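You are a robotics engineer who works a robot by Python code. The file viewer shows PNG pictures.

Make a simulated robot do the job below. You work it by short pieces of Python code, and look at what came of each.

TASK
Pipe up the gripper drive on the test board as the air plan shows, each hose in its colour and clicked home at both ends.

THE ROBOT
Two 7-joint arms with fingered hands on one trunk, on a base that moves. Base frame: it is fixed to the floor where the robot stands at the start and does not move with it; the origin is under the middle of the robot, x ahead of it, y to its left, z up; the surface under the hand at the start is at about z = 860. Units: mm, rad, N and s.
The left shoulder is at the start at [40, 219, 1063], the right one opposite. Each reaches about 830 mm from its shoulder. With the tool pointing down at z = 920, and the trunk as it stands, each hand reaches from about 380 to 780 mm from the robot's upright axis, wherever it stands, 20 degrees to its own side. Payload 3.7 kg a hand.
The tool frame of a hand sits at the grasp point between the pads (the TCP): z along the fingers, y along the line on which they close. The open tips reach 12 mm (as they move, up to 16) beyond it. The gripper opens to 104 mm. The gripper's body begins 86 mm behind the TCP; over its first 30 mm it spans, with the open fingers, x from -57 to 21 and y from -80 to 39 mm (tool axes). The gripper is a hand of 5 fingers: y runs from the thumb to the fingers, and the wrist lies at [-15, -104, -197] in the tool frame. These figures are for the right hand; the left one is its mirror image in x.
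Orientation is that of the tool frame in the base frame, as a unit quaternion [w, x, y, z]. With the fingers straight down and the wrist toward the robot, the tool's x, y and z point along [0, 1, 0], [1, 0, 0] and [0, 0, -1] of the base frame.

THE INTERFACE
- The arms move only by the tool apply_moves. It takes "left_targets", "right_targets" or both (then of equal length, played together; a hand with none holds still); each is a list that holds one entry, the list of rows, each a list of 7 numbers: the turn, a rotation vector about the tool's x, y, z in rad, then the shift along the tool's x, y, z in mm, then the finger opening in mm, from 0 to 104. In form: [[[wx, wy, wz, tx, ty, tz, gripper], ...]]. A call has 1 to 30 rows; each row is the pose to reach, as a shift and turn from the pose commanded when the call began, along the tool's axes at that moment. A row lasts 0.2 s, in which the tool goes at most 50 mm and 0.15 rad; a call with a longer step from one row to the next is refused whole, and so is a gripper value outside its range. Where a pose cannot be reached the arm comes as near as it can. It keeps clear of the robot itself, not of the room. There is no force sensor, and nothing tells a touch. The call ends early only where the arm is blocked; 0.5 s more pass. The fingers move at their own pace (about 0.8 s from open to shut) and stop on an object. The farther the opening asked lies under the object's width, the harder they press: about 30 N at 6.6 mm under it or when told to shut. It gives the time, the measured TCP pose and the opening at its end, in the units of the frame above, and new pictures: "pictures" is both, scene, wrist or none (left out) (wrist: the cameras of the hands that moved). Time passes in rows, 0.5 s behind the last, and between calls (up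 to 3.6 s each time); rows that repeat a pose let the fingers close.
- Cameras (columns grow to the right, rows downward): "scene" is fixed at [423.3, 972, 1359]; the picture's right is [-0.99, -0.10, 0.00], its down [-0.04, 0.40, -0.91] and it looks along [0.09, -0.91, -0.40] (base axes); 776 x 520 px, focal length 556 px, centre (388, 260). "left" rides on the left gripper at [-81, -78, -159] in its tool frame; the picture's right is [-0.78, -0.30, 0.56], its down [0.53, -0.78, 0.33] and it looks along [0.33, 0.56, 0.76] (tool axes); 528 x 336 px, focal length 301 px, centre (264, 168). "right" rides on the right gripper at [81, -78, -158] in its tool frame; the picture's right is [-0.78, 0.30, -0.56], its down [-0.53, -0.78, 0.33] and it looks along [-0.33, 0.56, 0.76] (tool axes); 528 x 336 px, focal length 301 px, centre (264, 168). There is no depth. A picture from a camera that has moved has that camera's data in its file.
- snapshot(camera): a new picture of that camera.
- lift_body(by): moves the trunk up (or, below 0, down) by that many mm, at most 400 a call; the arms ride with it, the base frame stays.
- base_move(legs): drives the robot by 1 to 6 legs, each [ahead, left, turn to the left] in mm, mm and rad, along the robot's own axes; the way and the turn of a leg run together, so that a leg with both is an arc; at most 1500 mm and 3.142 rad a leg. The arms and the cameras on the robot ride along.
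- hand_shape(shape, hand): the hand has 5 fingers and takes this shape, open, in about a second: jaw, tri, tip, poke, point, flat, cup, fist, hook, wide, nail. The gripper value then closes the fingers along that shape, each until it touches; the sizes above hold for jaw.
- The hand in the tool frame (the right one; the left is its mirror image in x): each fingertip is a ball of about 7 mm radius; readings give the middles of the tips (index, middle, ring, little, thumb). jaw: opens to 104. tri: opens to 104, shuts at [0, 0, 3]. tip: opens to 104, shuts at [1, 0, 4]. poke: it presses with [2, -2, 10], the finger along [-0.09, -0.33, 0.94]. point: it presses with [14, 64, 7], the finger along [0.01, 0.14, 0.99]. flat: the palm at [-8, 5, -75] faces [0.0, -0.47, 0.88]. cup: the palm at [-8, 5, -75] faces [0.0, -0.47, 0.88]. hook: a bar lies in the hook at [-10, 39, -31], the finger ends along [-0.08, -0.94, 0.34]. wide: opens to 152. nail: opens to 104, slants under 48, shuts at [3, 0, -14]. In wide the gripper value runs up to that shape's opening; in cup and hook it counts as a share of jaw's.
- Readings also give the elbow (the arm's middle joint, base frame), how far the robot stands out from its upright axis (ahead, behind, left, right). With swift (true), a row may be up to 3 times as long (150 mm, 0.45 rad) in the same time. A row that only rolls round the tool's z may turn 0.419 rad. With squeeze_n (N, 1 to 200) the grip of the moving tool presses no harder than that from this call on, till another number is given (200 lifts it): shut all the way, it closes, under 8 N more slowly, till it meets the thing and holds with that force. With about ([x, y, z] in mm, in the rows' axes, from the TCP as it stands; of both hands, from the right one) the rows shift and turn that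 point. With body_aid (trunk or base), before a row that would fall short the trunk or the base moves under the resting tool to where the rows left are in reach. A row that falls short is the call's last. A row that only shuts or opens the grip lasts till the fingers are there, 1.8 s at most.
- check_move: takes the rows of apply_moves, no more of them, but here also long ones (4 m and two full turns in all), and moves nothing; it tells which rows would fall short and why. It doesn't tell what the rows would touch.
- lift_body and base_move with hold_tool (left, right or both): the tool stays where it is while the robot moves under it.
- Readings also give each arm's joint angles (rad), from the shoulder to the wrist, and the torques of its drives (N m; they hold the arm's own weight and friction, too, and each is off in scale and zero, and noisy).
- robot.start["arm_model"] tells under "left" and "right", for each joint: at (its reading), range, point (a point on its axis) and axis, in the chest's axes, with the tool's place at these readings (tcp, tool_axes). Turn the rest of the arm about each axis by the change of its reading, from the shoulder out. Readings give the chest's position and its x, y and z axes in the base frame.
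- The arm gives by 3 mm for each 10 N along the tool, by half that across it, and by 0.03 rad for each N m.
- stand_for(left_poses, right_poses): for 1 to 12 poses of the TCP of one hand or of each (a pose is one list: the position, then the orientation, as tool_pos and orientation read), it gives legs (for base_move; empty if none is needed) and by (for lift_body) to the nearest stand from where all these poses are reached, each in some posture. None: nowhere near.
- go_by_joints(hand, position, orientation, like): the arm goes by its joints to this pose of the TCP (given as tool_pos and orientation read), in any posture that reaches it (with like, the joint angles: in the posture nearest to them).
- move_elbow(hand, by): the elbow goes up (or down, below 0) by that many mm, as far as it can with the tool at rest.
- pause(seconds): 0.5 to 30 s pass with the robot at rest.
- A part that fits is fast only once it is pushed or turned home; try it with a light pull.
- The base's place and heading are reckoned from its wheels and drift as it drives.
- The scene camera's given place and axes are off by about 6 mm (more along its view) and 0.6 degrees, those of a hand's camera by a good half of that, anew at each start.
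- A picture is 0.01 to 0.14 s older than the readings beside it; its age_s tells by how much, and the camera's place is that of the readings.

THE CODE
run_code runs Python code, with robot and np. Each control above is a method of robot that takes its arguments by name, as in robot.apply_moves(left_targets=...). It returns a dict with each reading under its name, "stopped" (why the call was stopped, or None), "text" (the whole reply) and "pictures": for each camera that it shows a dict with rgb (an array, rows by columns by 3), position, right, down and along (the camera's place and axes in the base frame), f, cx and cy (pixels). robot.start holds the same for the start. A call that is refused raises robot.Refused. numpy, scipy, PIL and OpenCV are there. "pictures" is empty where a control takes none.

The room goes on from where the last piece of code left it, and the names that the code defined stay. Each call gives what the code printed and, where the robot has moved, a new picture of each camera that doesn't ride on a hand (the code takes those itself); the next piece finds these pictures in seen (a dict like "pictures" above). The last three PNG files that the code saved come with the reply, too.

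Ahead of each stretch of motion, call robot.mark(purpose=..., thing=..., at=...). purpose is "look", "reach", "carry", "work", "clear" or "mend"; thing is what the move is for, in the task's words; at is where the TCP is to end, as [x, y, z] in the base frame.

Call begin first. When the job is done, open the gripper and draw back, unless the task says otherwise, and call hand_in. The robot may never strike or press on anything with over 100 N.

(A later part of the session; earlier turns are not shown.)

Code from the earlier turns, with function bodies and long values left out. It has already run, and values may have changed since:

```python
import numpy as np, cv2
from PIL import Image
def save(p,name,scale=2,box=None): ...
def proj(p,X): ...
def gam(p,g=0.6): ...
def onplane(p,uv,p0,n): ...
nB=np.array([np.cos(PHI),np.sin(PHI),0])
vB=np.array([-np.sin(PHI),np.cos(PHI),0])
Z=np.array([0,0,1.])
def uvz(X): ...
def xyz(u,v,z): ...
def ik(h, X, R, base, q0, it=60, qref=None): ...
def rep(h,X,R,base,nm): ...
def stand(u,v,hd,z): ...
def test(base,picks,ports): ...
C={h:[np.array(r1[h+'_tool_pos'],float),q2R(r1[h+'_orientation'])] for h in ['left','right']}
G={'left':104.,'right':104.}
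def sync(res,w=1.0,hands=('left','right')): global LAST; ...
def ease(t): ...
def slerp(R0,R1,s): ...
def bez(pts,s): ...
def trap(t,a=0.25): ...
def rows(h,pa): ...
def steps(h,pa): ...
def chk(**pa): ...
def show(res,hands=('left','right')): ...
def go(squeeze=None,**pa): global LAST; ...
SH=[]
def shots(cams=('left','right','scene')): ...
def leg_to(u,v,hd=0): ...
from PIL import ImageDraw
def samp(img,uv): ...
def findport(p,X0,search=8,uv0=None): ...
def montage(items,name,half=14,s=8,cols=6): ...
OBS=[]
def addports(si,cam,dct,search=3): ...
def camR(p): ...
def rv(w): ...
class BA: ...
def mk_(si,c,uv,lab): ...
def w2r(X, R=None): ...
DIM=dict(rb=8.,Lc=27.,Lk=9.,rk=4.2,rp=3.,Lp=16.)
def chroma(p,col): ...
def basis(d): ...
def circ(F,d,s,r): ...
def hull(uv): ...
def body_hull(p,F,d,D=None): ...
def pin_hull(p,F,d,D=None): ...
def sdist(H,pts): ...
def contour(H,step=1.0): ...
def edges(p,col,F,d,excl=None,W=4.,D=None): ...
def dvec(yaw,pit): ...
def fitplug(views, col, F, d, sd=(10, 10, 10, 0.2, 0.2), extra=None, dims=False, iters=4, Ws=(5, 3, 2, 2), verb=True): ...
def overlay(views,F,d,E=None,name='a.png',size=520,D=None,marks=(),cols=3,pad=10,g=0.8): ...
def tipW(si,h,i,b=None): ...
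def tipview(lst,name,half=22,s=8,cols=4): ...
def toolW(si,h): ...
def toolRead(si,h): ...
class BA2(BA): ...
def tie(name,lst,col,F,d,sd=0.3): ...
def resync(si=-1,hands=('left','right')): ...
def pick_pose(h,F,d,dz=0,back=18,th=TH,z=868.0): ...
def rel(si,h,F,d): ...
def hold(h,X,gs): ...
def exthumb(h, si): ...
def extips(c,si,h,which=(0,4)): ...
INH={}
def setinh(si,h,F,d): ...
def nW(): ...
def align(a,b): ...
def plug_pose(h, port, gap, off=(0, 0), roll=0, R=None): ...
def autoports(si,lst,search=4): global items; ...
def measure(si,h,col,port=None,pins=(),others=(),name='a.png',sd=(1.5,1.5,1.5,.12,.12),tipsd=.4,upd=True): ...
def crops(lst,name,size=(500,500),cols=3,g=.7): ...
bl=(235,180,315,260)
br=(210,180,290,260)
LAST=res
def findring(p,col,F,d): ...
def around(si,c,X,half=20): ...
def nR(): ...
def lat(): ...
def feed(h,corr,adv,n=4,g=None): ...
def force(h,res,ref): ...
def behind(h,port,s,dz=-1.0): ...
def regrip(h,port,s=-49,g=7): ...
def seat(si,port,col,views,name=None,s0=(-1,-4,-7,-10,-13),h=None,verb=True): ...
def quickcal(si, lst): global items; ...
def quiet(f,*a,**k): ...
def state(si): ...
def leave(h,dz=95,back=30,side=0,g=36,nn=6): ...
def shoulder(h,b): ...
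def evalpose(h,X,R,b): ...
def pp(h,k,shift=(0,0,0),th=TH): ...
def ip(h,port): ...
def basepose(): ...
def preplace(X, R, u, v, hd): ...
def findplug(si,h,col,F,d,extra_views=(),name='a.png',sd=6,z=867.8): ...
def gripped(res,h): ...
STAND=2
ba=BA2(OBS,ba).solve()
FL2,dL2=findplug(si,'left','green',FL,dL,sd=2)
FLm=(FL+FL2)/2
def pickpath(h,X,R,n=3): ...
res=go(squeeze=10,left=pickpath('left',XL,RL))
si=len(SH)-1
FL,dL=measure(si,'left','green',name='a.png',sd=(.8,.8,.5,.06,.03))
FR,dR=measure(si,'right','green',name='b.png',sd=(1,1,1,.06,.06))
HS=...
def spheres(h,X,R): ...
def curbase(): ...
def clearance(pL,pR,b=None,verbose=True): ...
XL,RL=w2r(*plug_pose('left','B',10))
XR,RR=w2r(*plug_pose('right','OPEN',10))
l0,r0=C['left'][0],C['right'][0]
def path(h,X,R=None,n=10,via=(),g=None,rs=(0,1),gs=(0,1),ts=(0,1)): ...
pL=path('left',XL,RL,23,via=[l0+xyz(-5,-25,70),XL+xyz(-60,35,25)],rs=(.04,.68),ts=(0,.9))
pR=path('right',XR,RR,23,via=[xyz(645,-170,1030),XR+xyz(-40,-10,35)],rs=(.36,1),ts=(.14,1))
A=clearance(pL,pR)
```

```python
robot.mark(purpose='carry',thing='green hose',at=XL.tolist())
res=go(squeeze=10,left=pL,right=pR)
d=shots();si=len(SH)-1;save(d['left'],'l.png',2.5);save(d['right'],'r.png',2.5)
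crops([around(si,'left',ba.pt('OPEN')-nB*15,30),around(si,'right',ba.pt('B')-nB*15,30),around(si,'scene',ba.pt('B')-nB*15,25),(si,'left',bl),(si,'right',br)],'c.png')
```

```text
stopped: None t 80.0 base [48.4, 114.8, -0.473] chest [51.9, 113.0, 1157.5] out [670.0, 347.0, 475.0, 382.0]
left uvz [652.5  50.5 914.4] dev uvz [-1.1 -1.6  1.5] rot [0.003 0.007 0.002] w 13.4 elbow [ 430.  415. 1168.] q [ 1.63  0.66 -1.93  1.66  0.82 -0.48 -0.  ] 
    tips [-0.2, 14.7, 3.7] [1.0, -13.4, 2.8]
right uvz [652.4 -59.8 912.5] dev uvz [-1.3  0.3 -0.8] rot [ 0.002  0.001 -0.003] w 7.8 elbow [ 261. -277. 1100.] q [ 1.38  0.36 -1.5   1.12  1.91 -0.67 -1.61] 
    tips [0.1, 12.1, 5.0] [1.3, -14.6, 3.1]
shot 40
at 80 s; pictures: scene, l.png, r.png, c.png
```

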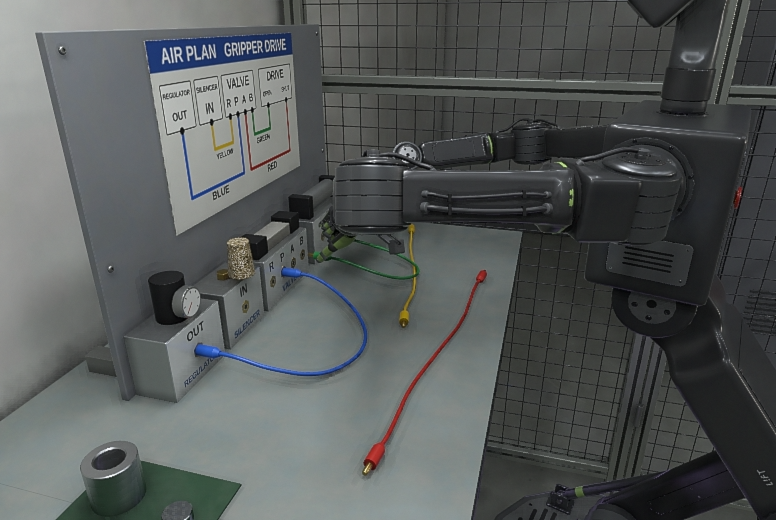

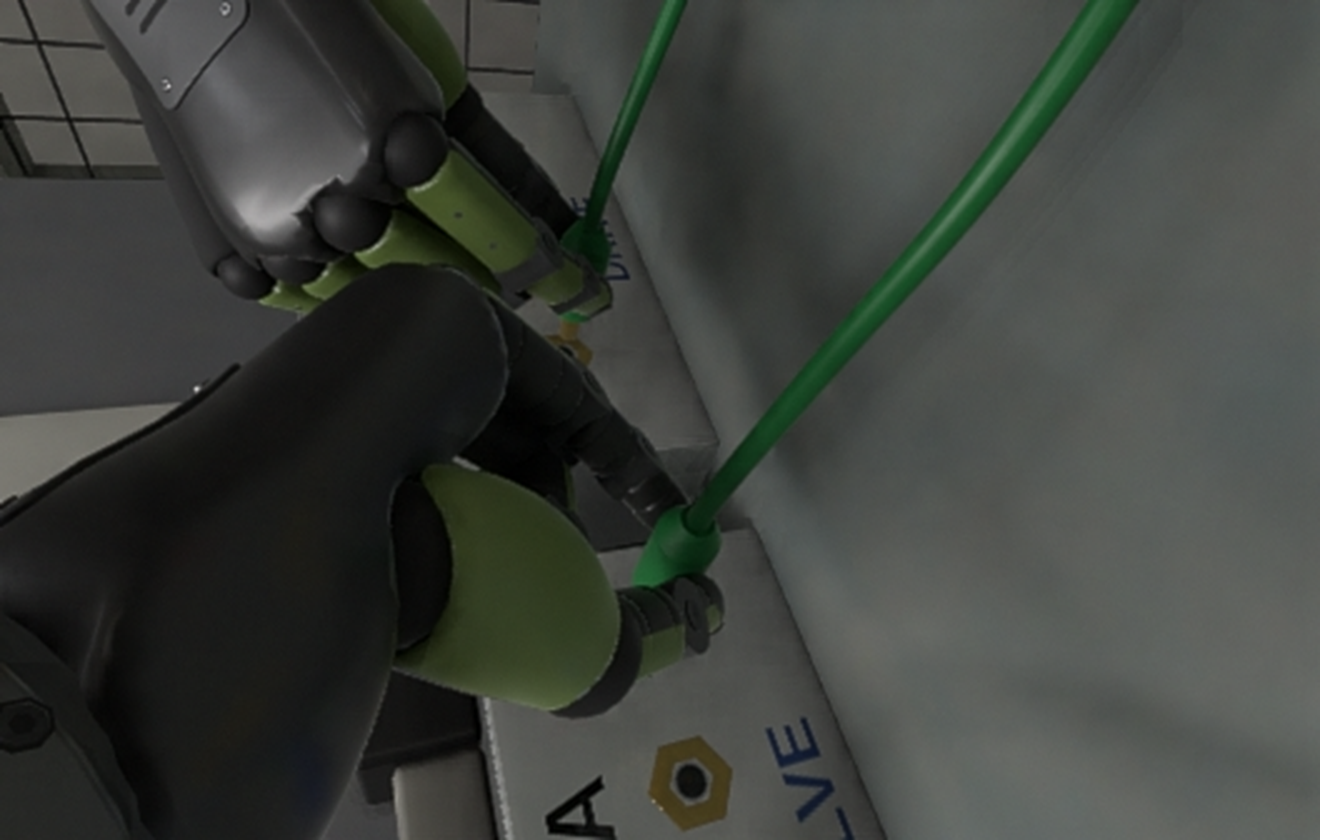

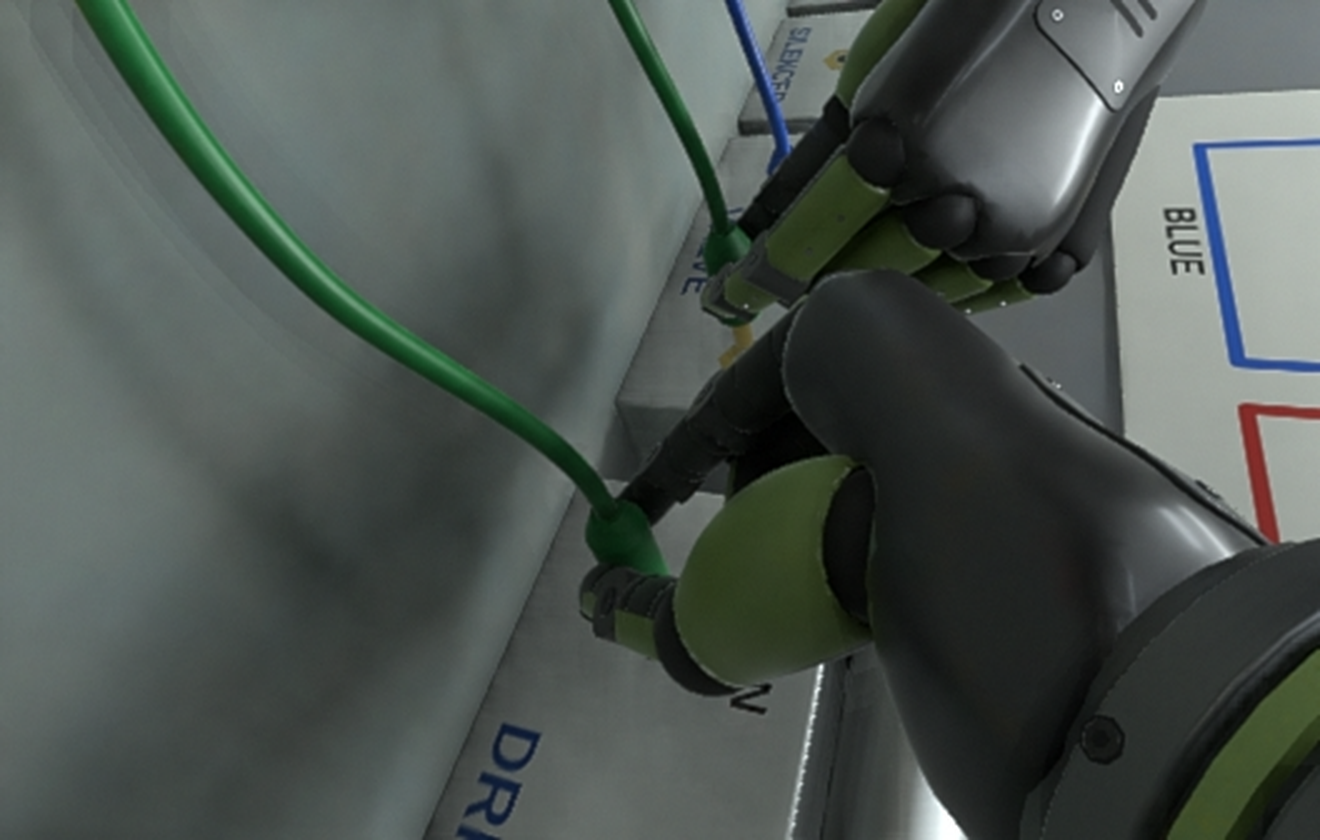

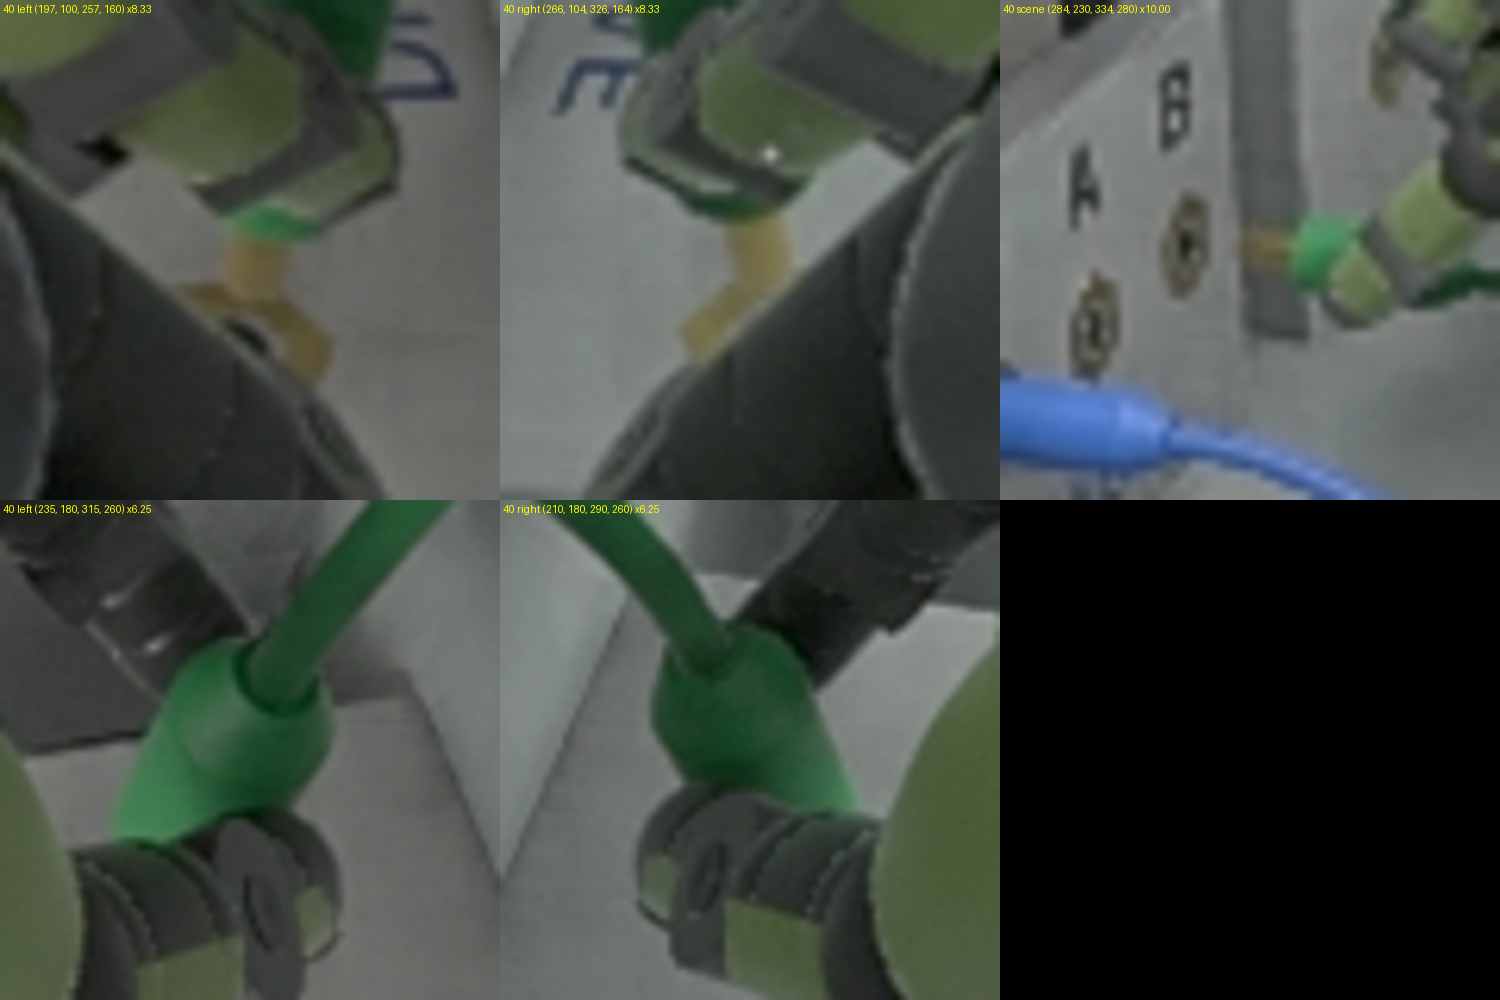

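```python
c3=ba.cam(3,'right')
for u in [(70,241),(430,233),(146,62),(326,60),(168,404),(343,403)]:
    X=onplane(c3,(265+u[0]/12,29+u[1]/12),ba.pt('A'),nW());e=X-ba.pt('A');print(np.linalg.norm(e).round(2),np.degrees(np.arctan2(e[2],e@vB)).round(0),end='; ')
RH=11.0
def hexpts(k,r=None): return np.array([ba.pt(k)+(r or RH)*(np.cos(a)*np.cross(Z,nW())+np.sin(a)*Z) for a in np.radians(np.arange(-90,270,60))])
def portview(lst,name,half=16,s=14,cols=3):
    W=2*half*s;n=len(lst);im=Image.new('RGB',(W*min(cols,n),W*((n+cols-1)//cols)))
    for j,(si,c,k) in enumerate(lst):
        p=ba.cam(si,c);uv=proj(p,ba.pt(k));x0,y0=int(uv[0])-half,int(uv[1])-half
        t=Image.fromarray(gam(p,.7)).crop((x0,y0,x0+2*half,y0+2*half)).resize((W,W),Image.BICUBIC);dr=ImageDraw.Draw(t)
        for pts in (hexpts(k),circ(ba.pt(k),nW(),0,3.9)):
            u=[tuple(v) for v in (proj(p,pts)-[x0,y0])*s];dr.line(u+u[:1],fill='magenta')
        dr.text((3,3),f'{si}{c} {k} {x0},{y0} x{s}',fill='yellow');im.paste(t,(W*(j%cols),W*(j//cols)))
    im.save(name)
items=[];autoports(si,{'left':['A']});print(items[0][2]);ba=BA2(OBS,ba).solve(False)
portview([(si,'left','OPEN'),(si,'right','B'),(si,'scene','B'),(si,'right','IN'),(3,'right','B'),(12,'left','P')],'c.png')
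```

```text
11.49 -85.0; 13.38 87.0; 12.91 -23.0; 13.4 31.0; 11.2 -151.0; 12.1 145.0; 40leftA [-1.7  0.4]
at 80 s; pictures: c.png
```

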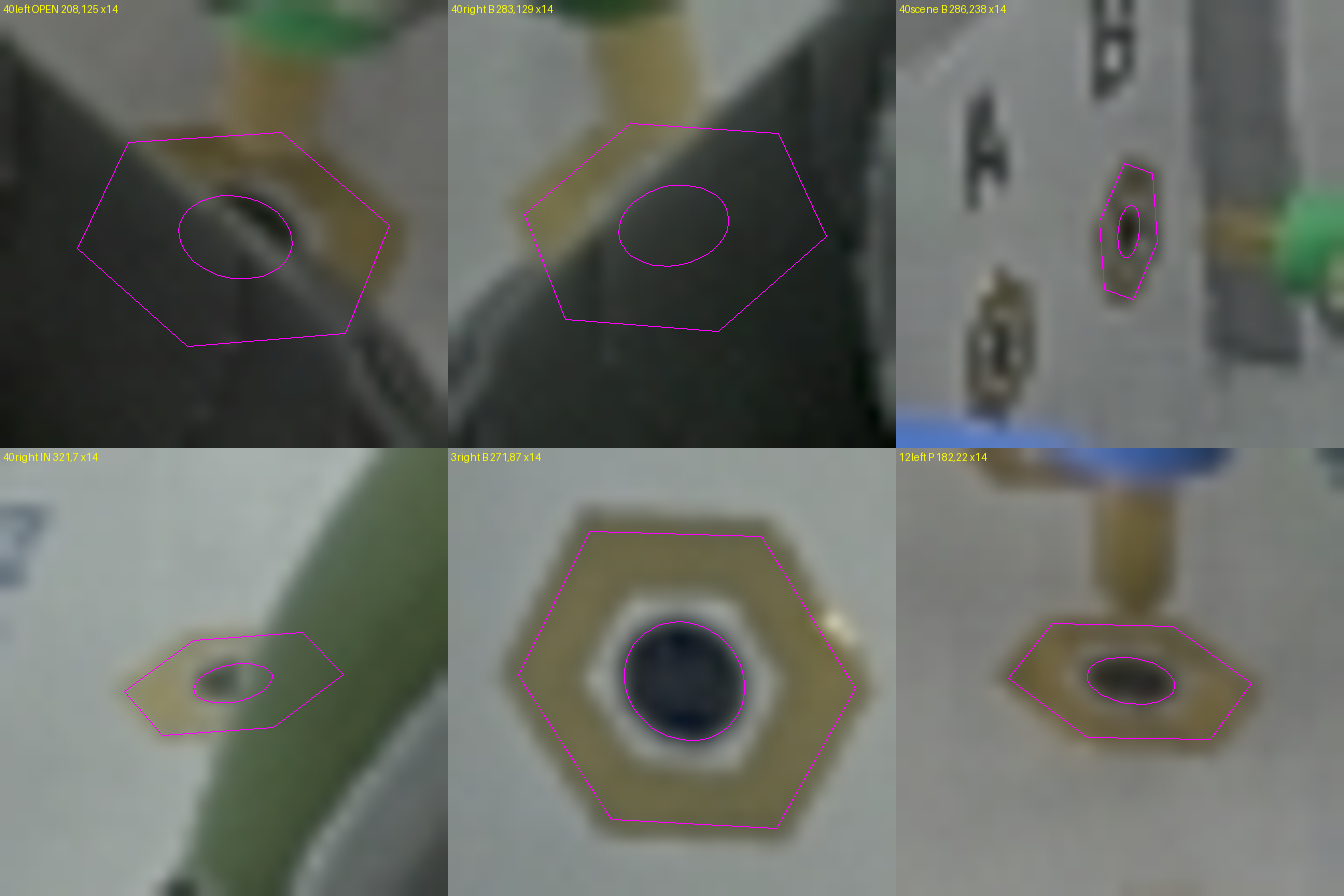

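```python
RH=12.3
def nudge(si,c,k,duv,sd=.3): OBS.append((si,c,k,proj(ba.cam(si,c),ba.pt(k))+np.array(duv),sd))
nudge(si,'left','OPEN',(.1,-.1));nudge(si,'right','B',(.05,-.45));nudge(si,'right','IN',(.3,-.3))
ba=BA2(OBS,ba).solve(False)
def measure(si,h,col,port=None,pins=(),others=(),name='a.png',sd=(1.2,1.2,1.2,.08,.08),upd=True,ring=None):
    T,R=ba.tool(si,h);F=T+R@INH[h][0];d=R@INH[h][1];own=ba.cam(si,h)
    v=[(own,exthumb(h,si))]+[(ba.cam(si,c),extips(c,si,h)) for c in others]
    pc=[(ba.cam(si,p[0]),np.array(p[1]),np.array(p[2]) if len(p)>2 else .4) for p in pins]
    rg=None
    for k in range(2):
        def extra(F,d):
            o=[(proj(p,F+d*13)-uv)/s for p,uv,s in pc]
            if rg is not None and rg[1]>0.06: o.append((proj(own,F-d*36)-rg[0])/0.4)
            return np.concatenate(o) if o else []
        F,d,E,D=fitplug(v,col,F,d,sd=sd,extra=extra,verb=k==1,iters=3,Ws=(4,2,2))
        if k==0: rg=(np.array(ring),1) if ring is not None else findring(own,col,F,d)
    print('  ring',rg[0].round(1),round(rg[1],2),'extra res',np.round(extra(F,d),1),'tips',rel(si,h,F,d))
    if upd: setinh(si,h,F,d)
    marks=[circ(F,d,-36,3.65)]
    if port:
        n=nW();e=F+d*DIM['Lp']-ba.pt(port);eb=F+d*13-ba.pt(port)
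        print(f'  {port}: gap {-e@n:.2f}  ball left {eb@np.cross(Z,n):.2f} up {eb[2]:.2f}   yaw {np.degrees(np.arcsin(d@np.cross(Z,n))):.1f} pitch {np.degrees(np.arcsin(d[2])):.1f}')
        marks+=[ba.pt(port)]
    vv=v+[(ba.cam(si,p[0]),None) for p in pins if p[0] not in others]
    overlay(vv,F,d,E+[np.zeros((0,2))]*3,name,marks=marks,pad=6)
    return F,d
FL,dL=measure(si,'left','green','B',pins=[('right',(297.7,136.3),(.4,1.5)),('scene',(309.9,254.6),(.5,.4))],others=['right','scene'],name='a.png')
FR,dR=measure(si,'right','green','OPEN',pins=[('left',(227.5,132.7),(.4,1.))],others=['left'],name='b.png')
```

```text
green front [673.17 -66.31 910.39] uvz [674.04  56.89 910.39] yaw -13.6 pitch 1.1 sig [0.25 0.25 0.17] [0.6 0.4] n [56, 19, 14] rms [np.float64(0.28), np.float64(0.24), np.float64(0.46)] []
  ring [279.4 208. ] 0.31 extra res [-0.3 -0.6 -0.4 -0.3  0.1 -0.7] tips [array([-17.9, -13.7,  -0.3]), array([-19.1,  14.2,   1.2])]
left in hand [13.63  1.93 16.  ] [0.76  0.055 0.647]
  B: gap 11.60  ball left -1.92 up 1.01   yaw -2.9 pitch 1.1
green front [ 654.2  -174.25  908.84] uvz [674.95 -52.7  908.84] yaw -11.9 pitch 1.1 sig [0.21 0.28 0.18] [0.8 0.5] n [50, 28] rms [np.float64(0.26), np.float64(0.18)] []
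  ring [242.  202.8] 0 extra res [0.1 0. ] tips [array([-18.7,  12.3,   0.2]), array([-20.1, -14.2,   0.8])]
right in hand [-13.39  -0.82  17.19] [-0.77  -0.027  0.637]
  OPEN: gap 10.30  ball left 1.34 up -0.54   yaw -1.3 pitch 1.1
at 80 s; pictures: a.png, b.png
```

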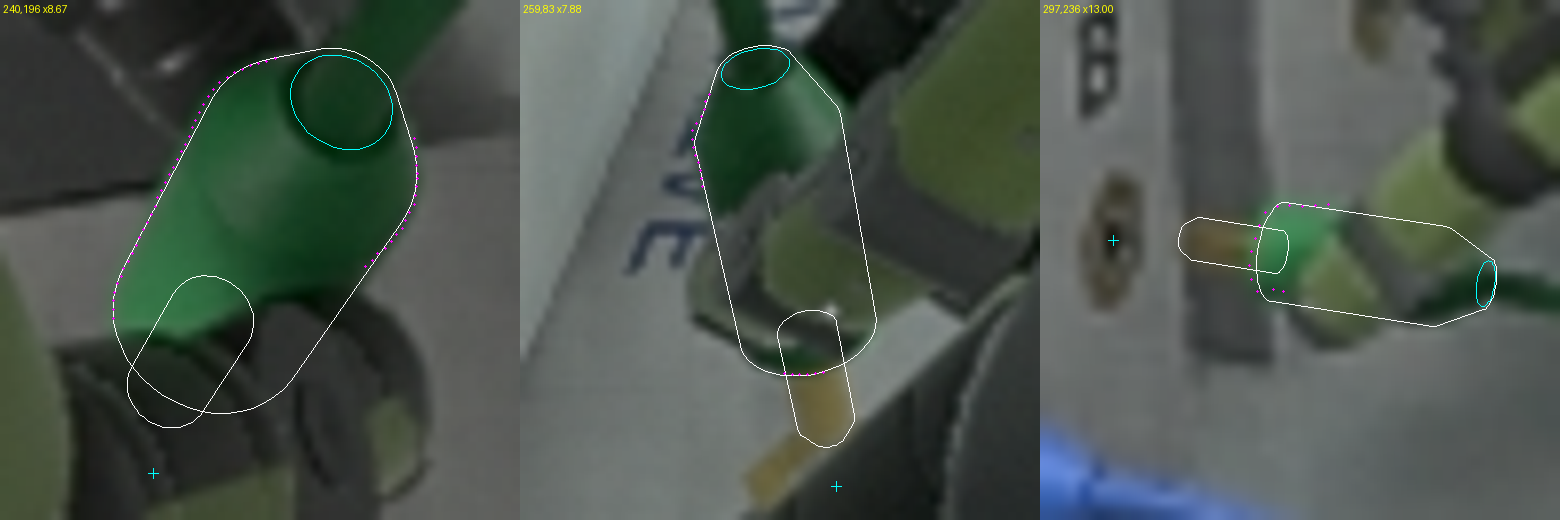

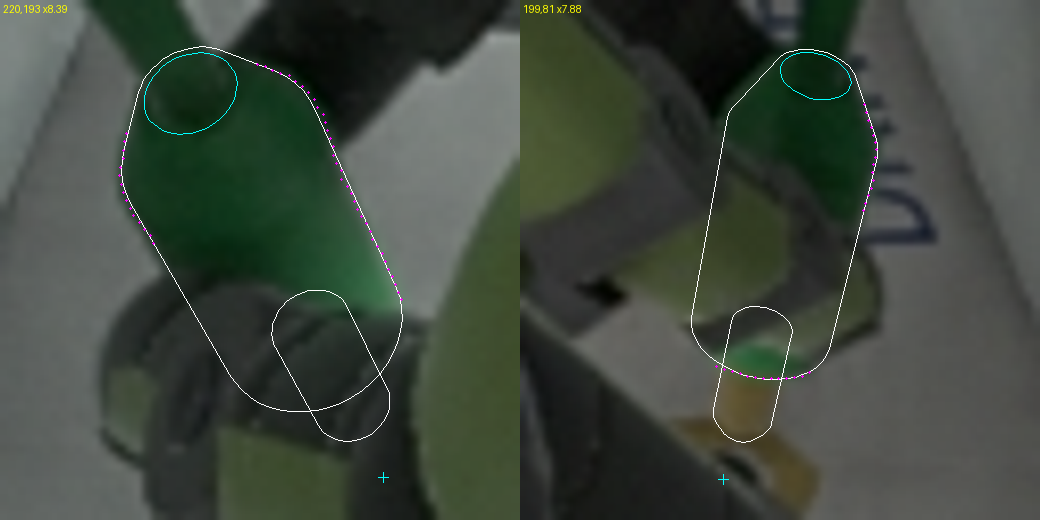

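```python
def aim(h,port,gaps,pitch=-0.6,off=(0,0)):
    n=nW();T,R=ba.tool(len(SH)-1,h);f,dd=INH[h];want=n*np.cos(np.radians(pitch))+Z*np.sin(np.radians(pitch))
    R=align(R@dd,want)@R
    return [(*w2r(*plug_pose(h,port,gp,off=off,R=R)),0) for gp in gaps]
resync()
pL=aim('left','B',(9,5,1.5,-2,-6));pR=aim('right','OPEN',(8,4.5,1.5,-2,-6))
robot.mark(purpose='work',thing='green hose',at=pL[-1][0].tolist())
REF=SH[-1]['res']
res=go(squeeze=10,left=pL,right=pR)
d=shots();si=len(SH)-1
crops([around(si,'left',ba.pt('OPEN')-nB*15,30),around(si,'right',ba.pt('B')-nB*15,30),around(si,'scene',ba.pt('B')-nB*15,25),(si,'left',bl),(si,'right',br)],'c.png')
for h in ['left','right']: print(h,force(h,res,REF))
quickcal(si,{'left':['A']})
FL,dL=measure(si,'left','green','B',others=['right','scene'],name='a.png');FR,dR=measure(si,'right','green','OPEN',others=['left'],name='b.png')
```

```text
stopped: None t 81.5 base [48.3, 114.8, -0.474] chest [51.8, 112.0, 1156.6] out [686.0, 347.0, 465.0, 358.0]
left uvz [667.9  49.5 914.8] dev uvz [-2.4 -2.   1.4] rot [-0.004  0.002 -0.002] w 15.8 elbow [ 435.  404. 1168.] q [ 1.64  0.62 -1.94  1.58  0.9  -0.48 -0.02] 
    tips [-0.7, 14.2, 4.4] [-1.9, -13.3, 2.3]
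right uvz [667.  -62.5 914.7] dev uvz [-1.5 -0.8 -0. ] rot [-0.006 -0.004  0.004] w 7.8 elbow [ 273. -254. 1097.] q [ 1.37  0.28 -1.44  0.94  1.97 -0.78 -1.74] 
    tips [0.7, 11.7, 4.7] [1.1, -14.2, 3.3]
shot 41
left [ 4.1 -0.   0. ]
right [ 2.  -0.9  0.4]
green front [685.74 -67.15 909.78] uvz [686.55  58.34 909.78] yaw -4.1 pitch -2.7 sig [0.37 0.59 0.39] [1.2 0.8] n [56, 11, 16] rms [np.float64(0.26), np.float64(0.05), np.float64(0.36)] []
  ring [278.7 201.8] 0.28 extra res [-0.   0.2] tips [array([-16.9, -12.7,  -0.7]), array([-17.5,  14.7,   0.1])]
left in hand [11.09  0.35 15.13] [ 0.736 -0.061  0.674]
  B: gap -0.81  ball left 1.71 up -0.47   yaw 6.5 pitch -2.7
green front [ 668.61 -178.18  910.18] uvz [689.84 -53.96 910.18] yaw -8.2 pitch -1.3 sig [0.25 0.49 0.38] [1.2 1. ] n [43, 30] rms [np.float64(0.32), np.float64(0.26)] []
  ring [244.1 200.7] 0 extra res [] tips [array([-17.9,  12.2,  -0.5]), array([-19.4, -13.5,   0.4])]
right in hand [-12.72  -0.36  16.48] [-0.76   0.011  0.65 ]
  OPEN: gap -4.58  ball left 1.00 up 0.25   yaw 2.5 pitch -1.3
at 81 s; pictures: scene, c.png, a.png, b.png
```

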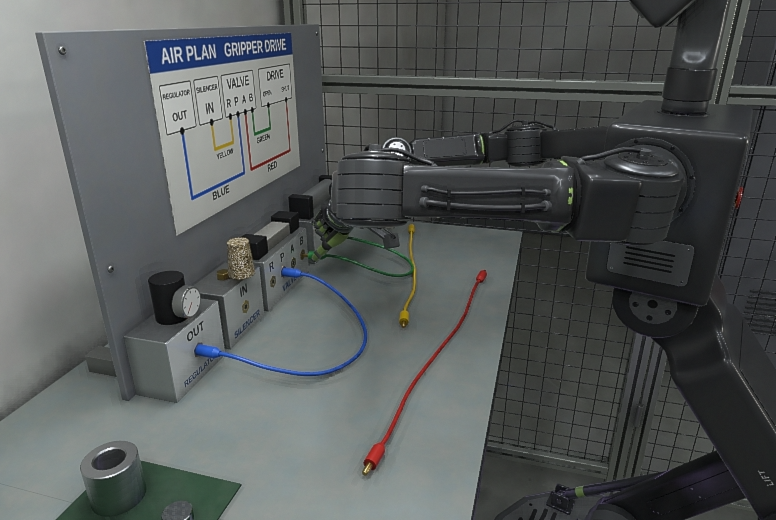

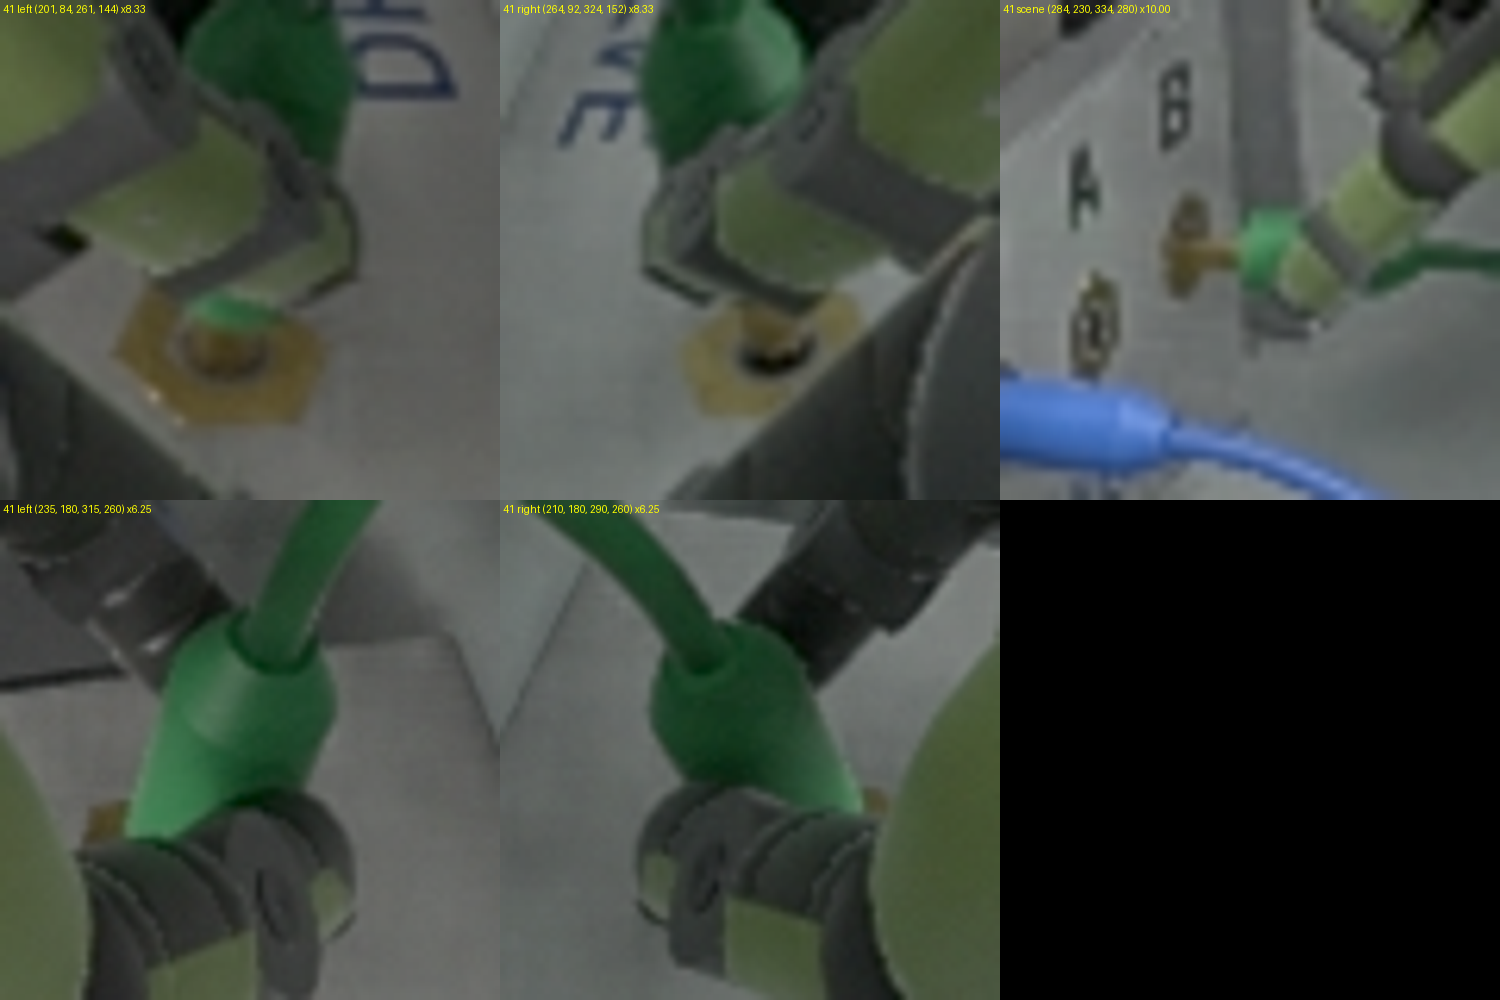

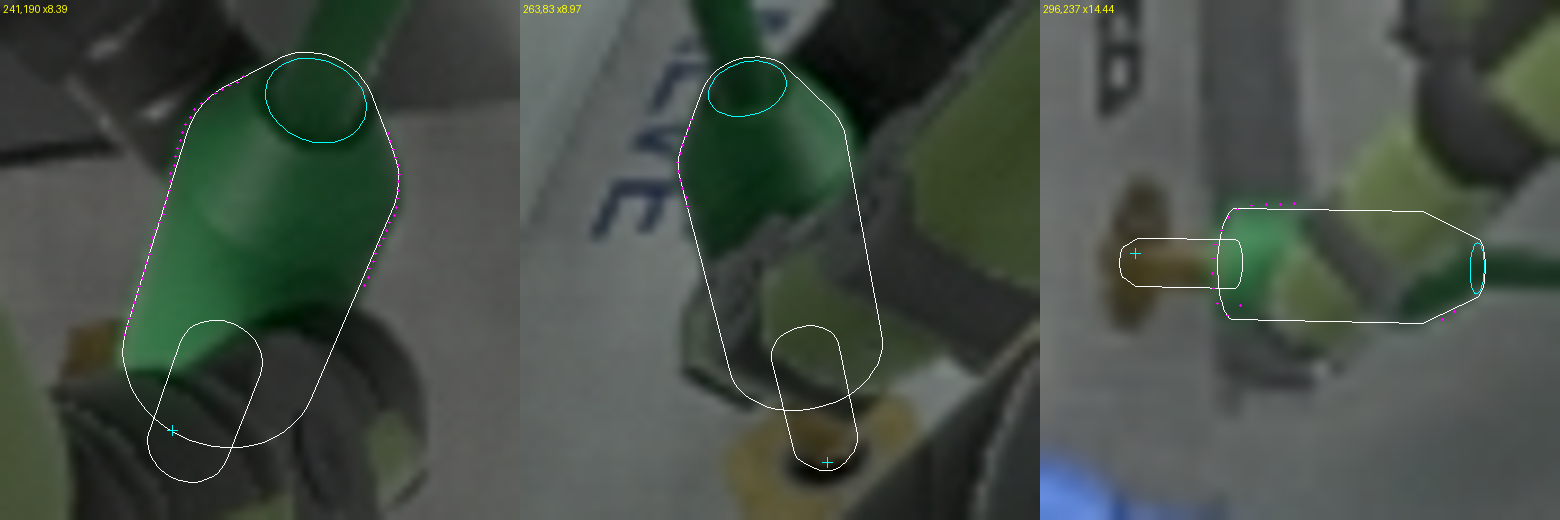

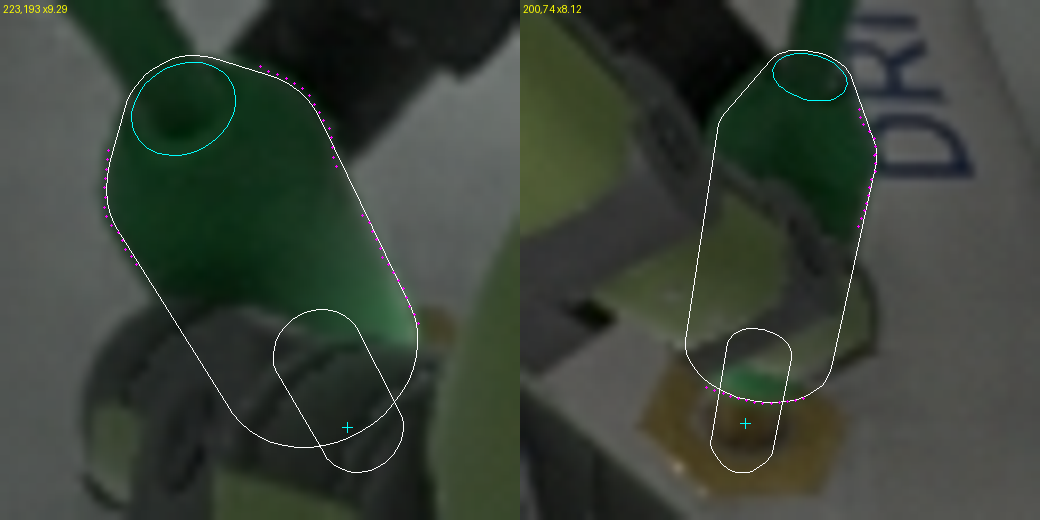

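```python
robot.mark(purpose='mend',thing='green hose',at=(C['left'][0]-nR()*7).tolist())
res=go(squeeze=10,left=feed('left',(0,0),-7.5,2))
d=shots();si=len(SH)-1
crops([around(si,'left',ba.pt('OPEN')-nB*15,30),around(si,'right',ba.pt('B')-nB*15,30),around(si,'scene',ba.pt('B')-nB*15,25),(si,'left',bl),(si,'right',br)],'c.png')
items=[];autoports(si,{'left':['A']});ba=BA2(OBS,ba).solve(False)
FL,dL=measure(si,'left','green','B',others=['right','scene'],name='a.png')
portview([(si,'left','OPEN'),(si,'right','B'),(si,'scene','B')],'b.png')
```

```text
stopped: None t 82.4 base [48.5, 114.8, -0.473] chest [53.1, 113.9, 1156.1] out [686.0, 347.0, 467.0, 359.0]
left uvz [663.   50.1 913.7] dev uvz [ 0.2 -1.4  0.3] rot [-0.001 -0.     0.001] w 13.3 elbow [ 434.  407. 1167.] q [ 1.63  0.63 -1.92  1.61  0.86 -0.51  0.  ] 
    tips [-0.7, 14.2, 4.4] [0.6, -12.8, 2.7]
right uvz [667.1 -63.7 914.3] dev uvz [-1.4 -2.  -0.4] rot [-0.007  0.     0.003] w 8.8 elbow [ 277. -254. 1098.] q [ 1.37  0.28 -1.44  0.94  1.97 -0.78 -1.73] 
    tips [0.8, 10.8, 4.6] [-0.3, -13.5, 3.0]
shot 42
green front [682.93 -67.3  909.54] uvz [683.81  57.69 909.54] yaw -9.7 pitch 0.1 sig [0.3  0.38 0.29] [0.9 0.7] n [55, 18, 17] rms [np.float64(0.33), np.float64(0.3), np.float64(0.4)] []
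  ring [279.7 206.7] 0.27 extra res [ 0.3 -0.3] tips [array([-17.8, -12.9,  -1. ]), array([-19. ,  13.9,   1.2])]
left in hand [13.44  1.9  15.79] [0.768 0.04  0.64 ]
  B: gap 1.72  ball left -0.18 up -0.09   yaw 1.0 pitch 0.1
at 82 s; pictures: scene, c.png, a.png, b.png
```

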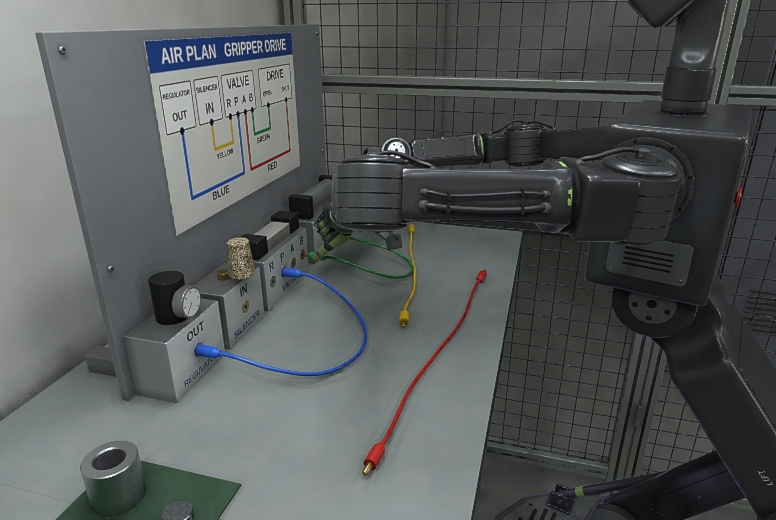

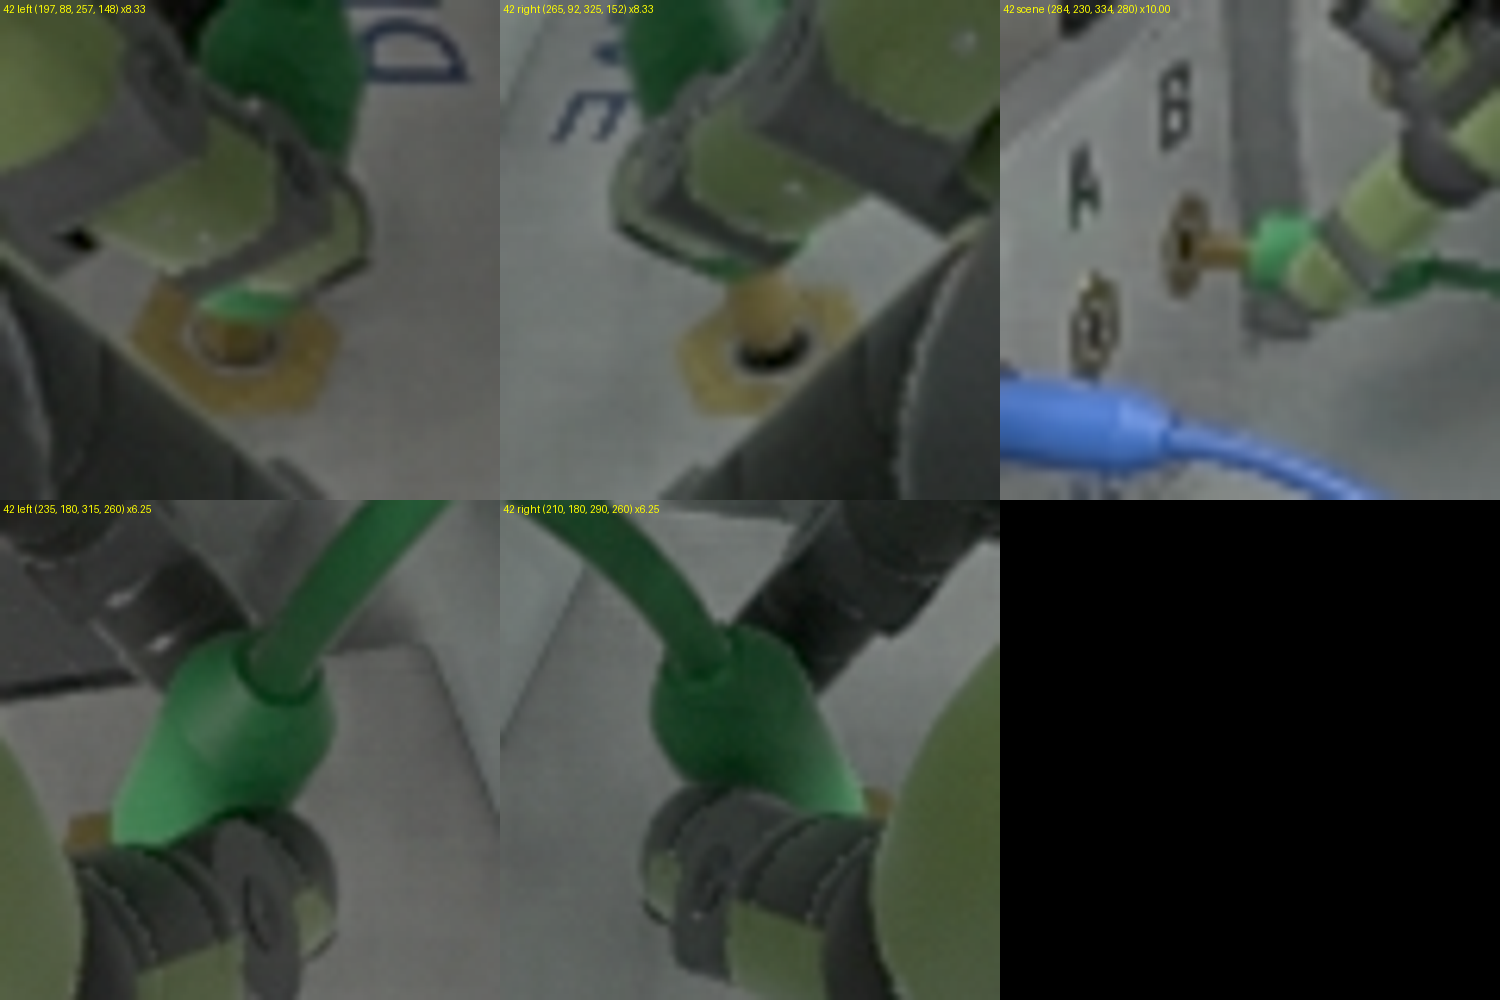

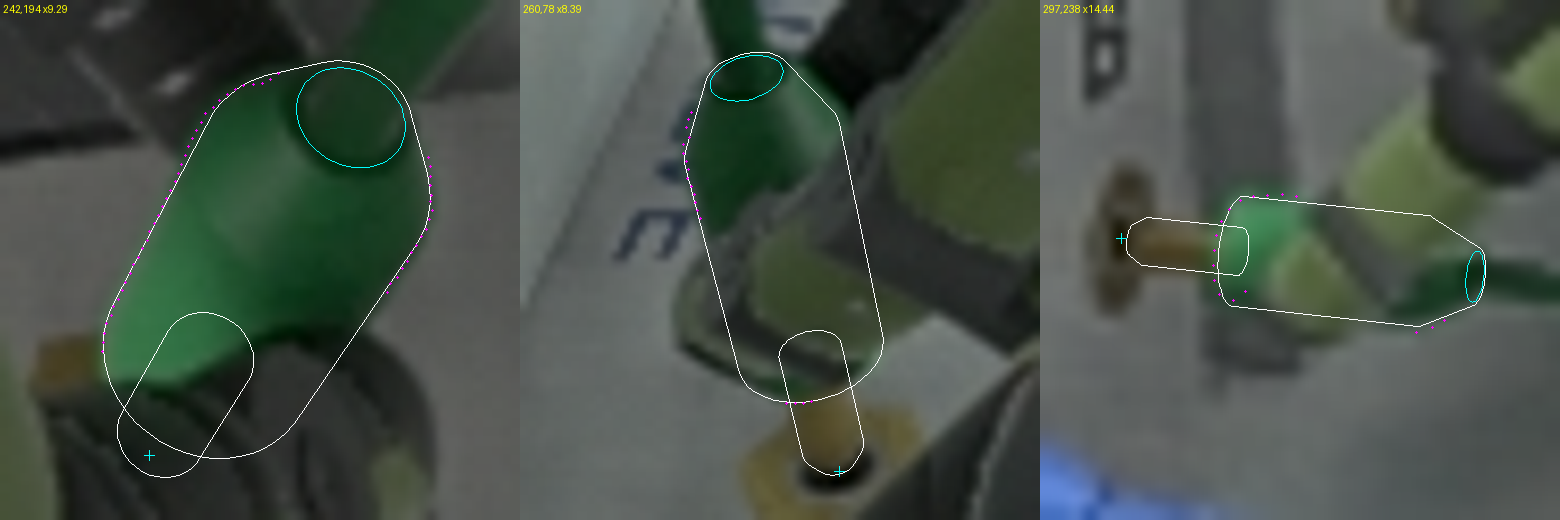

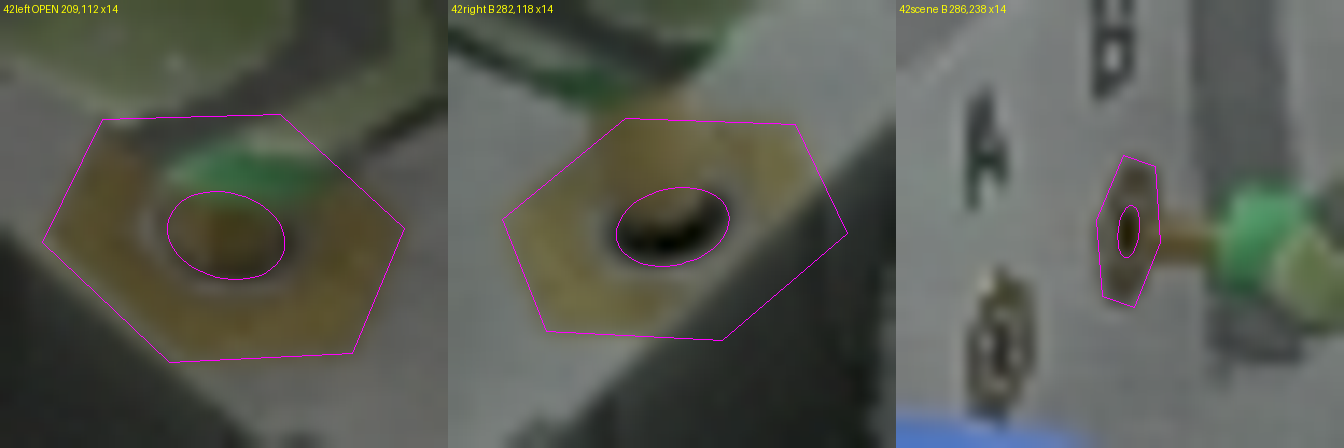

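```python
robot.mark(purpose='work',thing='green hose',at=(C['left'][0]+nR()*9).tolist())
res=go(squeeze=10,left=feed('left',(0.2,0),9,5))
d=shots();si=len(SH)-1
crops([around(si,'left',ba.pt('OPEN')-nB*15,30),around(si,'right',ba.pt('B')-nB*15,30),around(si,'scene',ba.pt('B')-nB*15,25),(si,'left',bl),(si,'right',br)],'c.png')
for h in ['left','right']: print(h,force(h,res,REF))
quickcal(si,{'left':['A']})
FL,dL=measure(si,'left','green','B',others=['right','scene'],name='a.png');FR,dR=measure(si,'right','green','OPEN',others=['left'],name='b.png')
```

```text
stopped: None t 83.9 base [48.4, 114.8, -0.473] chest [52.7, 114.0, 1156.1] out [687.0, 347.0, 465.0, 359.0]
left uvz [669.6  51.7 913.5] dev uvz [-2.2  0.1  0.1] rot [ 0.    -0.001 -0.001] w 12.7 elbow [ 434.  408. 1170.] q [ 1.64  0.62 -1.94  1.57  0.91 -0.48 -0.03] 
    tips [-0.7, 14.2, 4.4] [-0.3, -13.2, 3.5]
right uvz [667.  -63.9 914.7] dev uvz [-1.5 -2.3 -0. ] rot [-0.006 -0.002  0.006] w 8.8 elbow [ 277. -254. 1098.] q [ 1.37  0.28 -1.44  0.94  1.97 -0.78 -1.73] 
    tips [0.8, 10.8, 4.6] [-0.3, -13.5, 3.0]
shot 43
left [2.1 0.8 1. ]
right [ 1.7 -1.   1.1]
green front [689.1  -68.09 910.23] uvz [690.02  58.02 910.23] yaw -10.0 pitch 0.7 sig [0.4  0.46 0.32] [0.9 0.6] n [56, 10, 15] rms [np.float64(0.26), np.float64(0.18), np.float64(0.43)] []
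  ring [280.6 206.3] 0.26 extra res [ 0.4 -0.5] tips [array([-16.6, -13.2,  -1.1]), array([-18. ,  14. ,  -0.1])]
left in hand [12.71  1.63 14.79] [0.775 0.043 0.631]
  B: gap -4.48  ball left 0.10 up 0.75   yaw 0.6 pitch 0.7
green front [ 668.83 -178.55  910.34] uvz [690.12 -54.28 910.34] yaw -7.3 pitch -1.0 sig [0.23 0.44 0.36] [1.1 1. ] n [49, 33] rms [np.float64(0.25), np.float64(0.28)] []
  ring [241.6 203.9] 0 extra res [] tips [array([-18. ,  11.4,  -0.5]), array([-18.8, -12.7,   1.5])]
right in hand [-12.94  -0.22  16.42] [-0.764  0.025  0.645]
  OPEN: gap -4.94  ball left 0.90 up 0.47   yaw 3.3 pitch -1.0
at 84 s; pictures: scene, c.png, a.png, b.png
```

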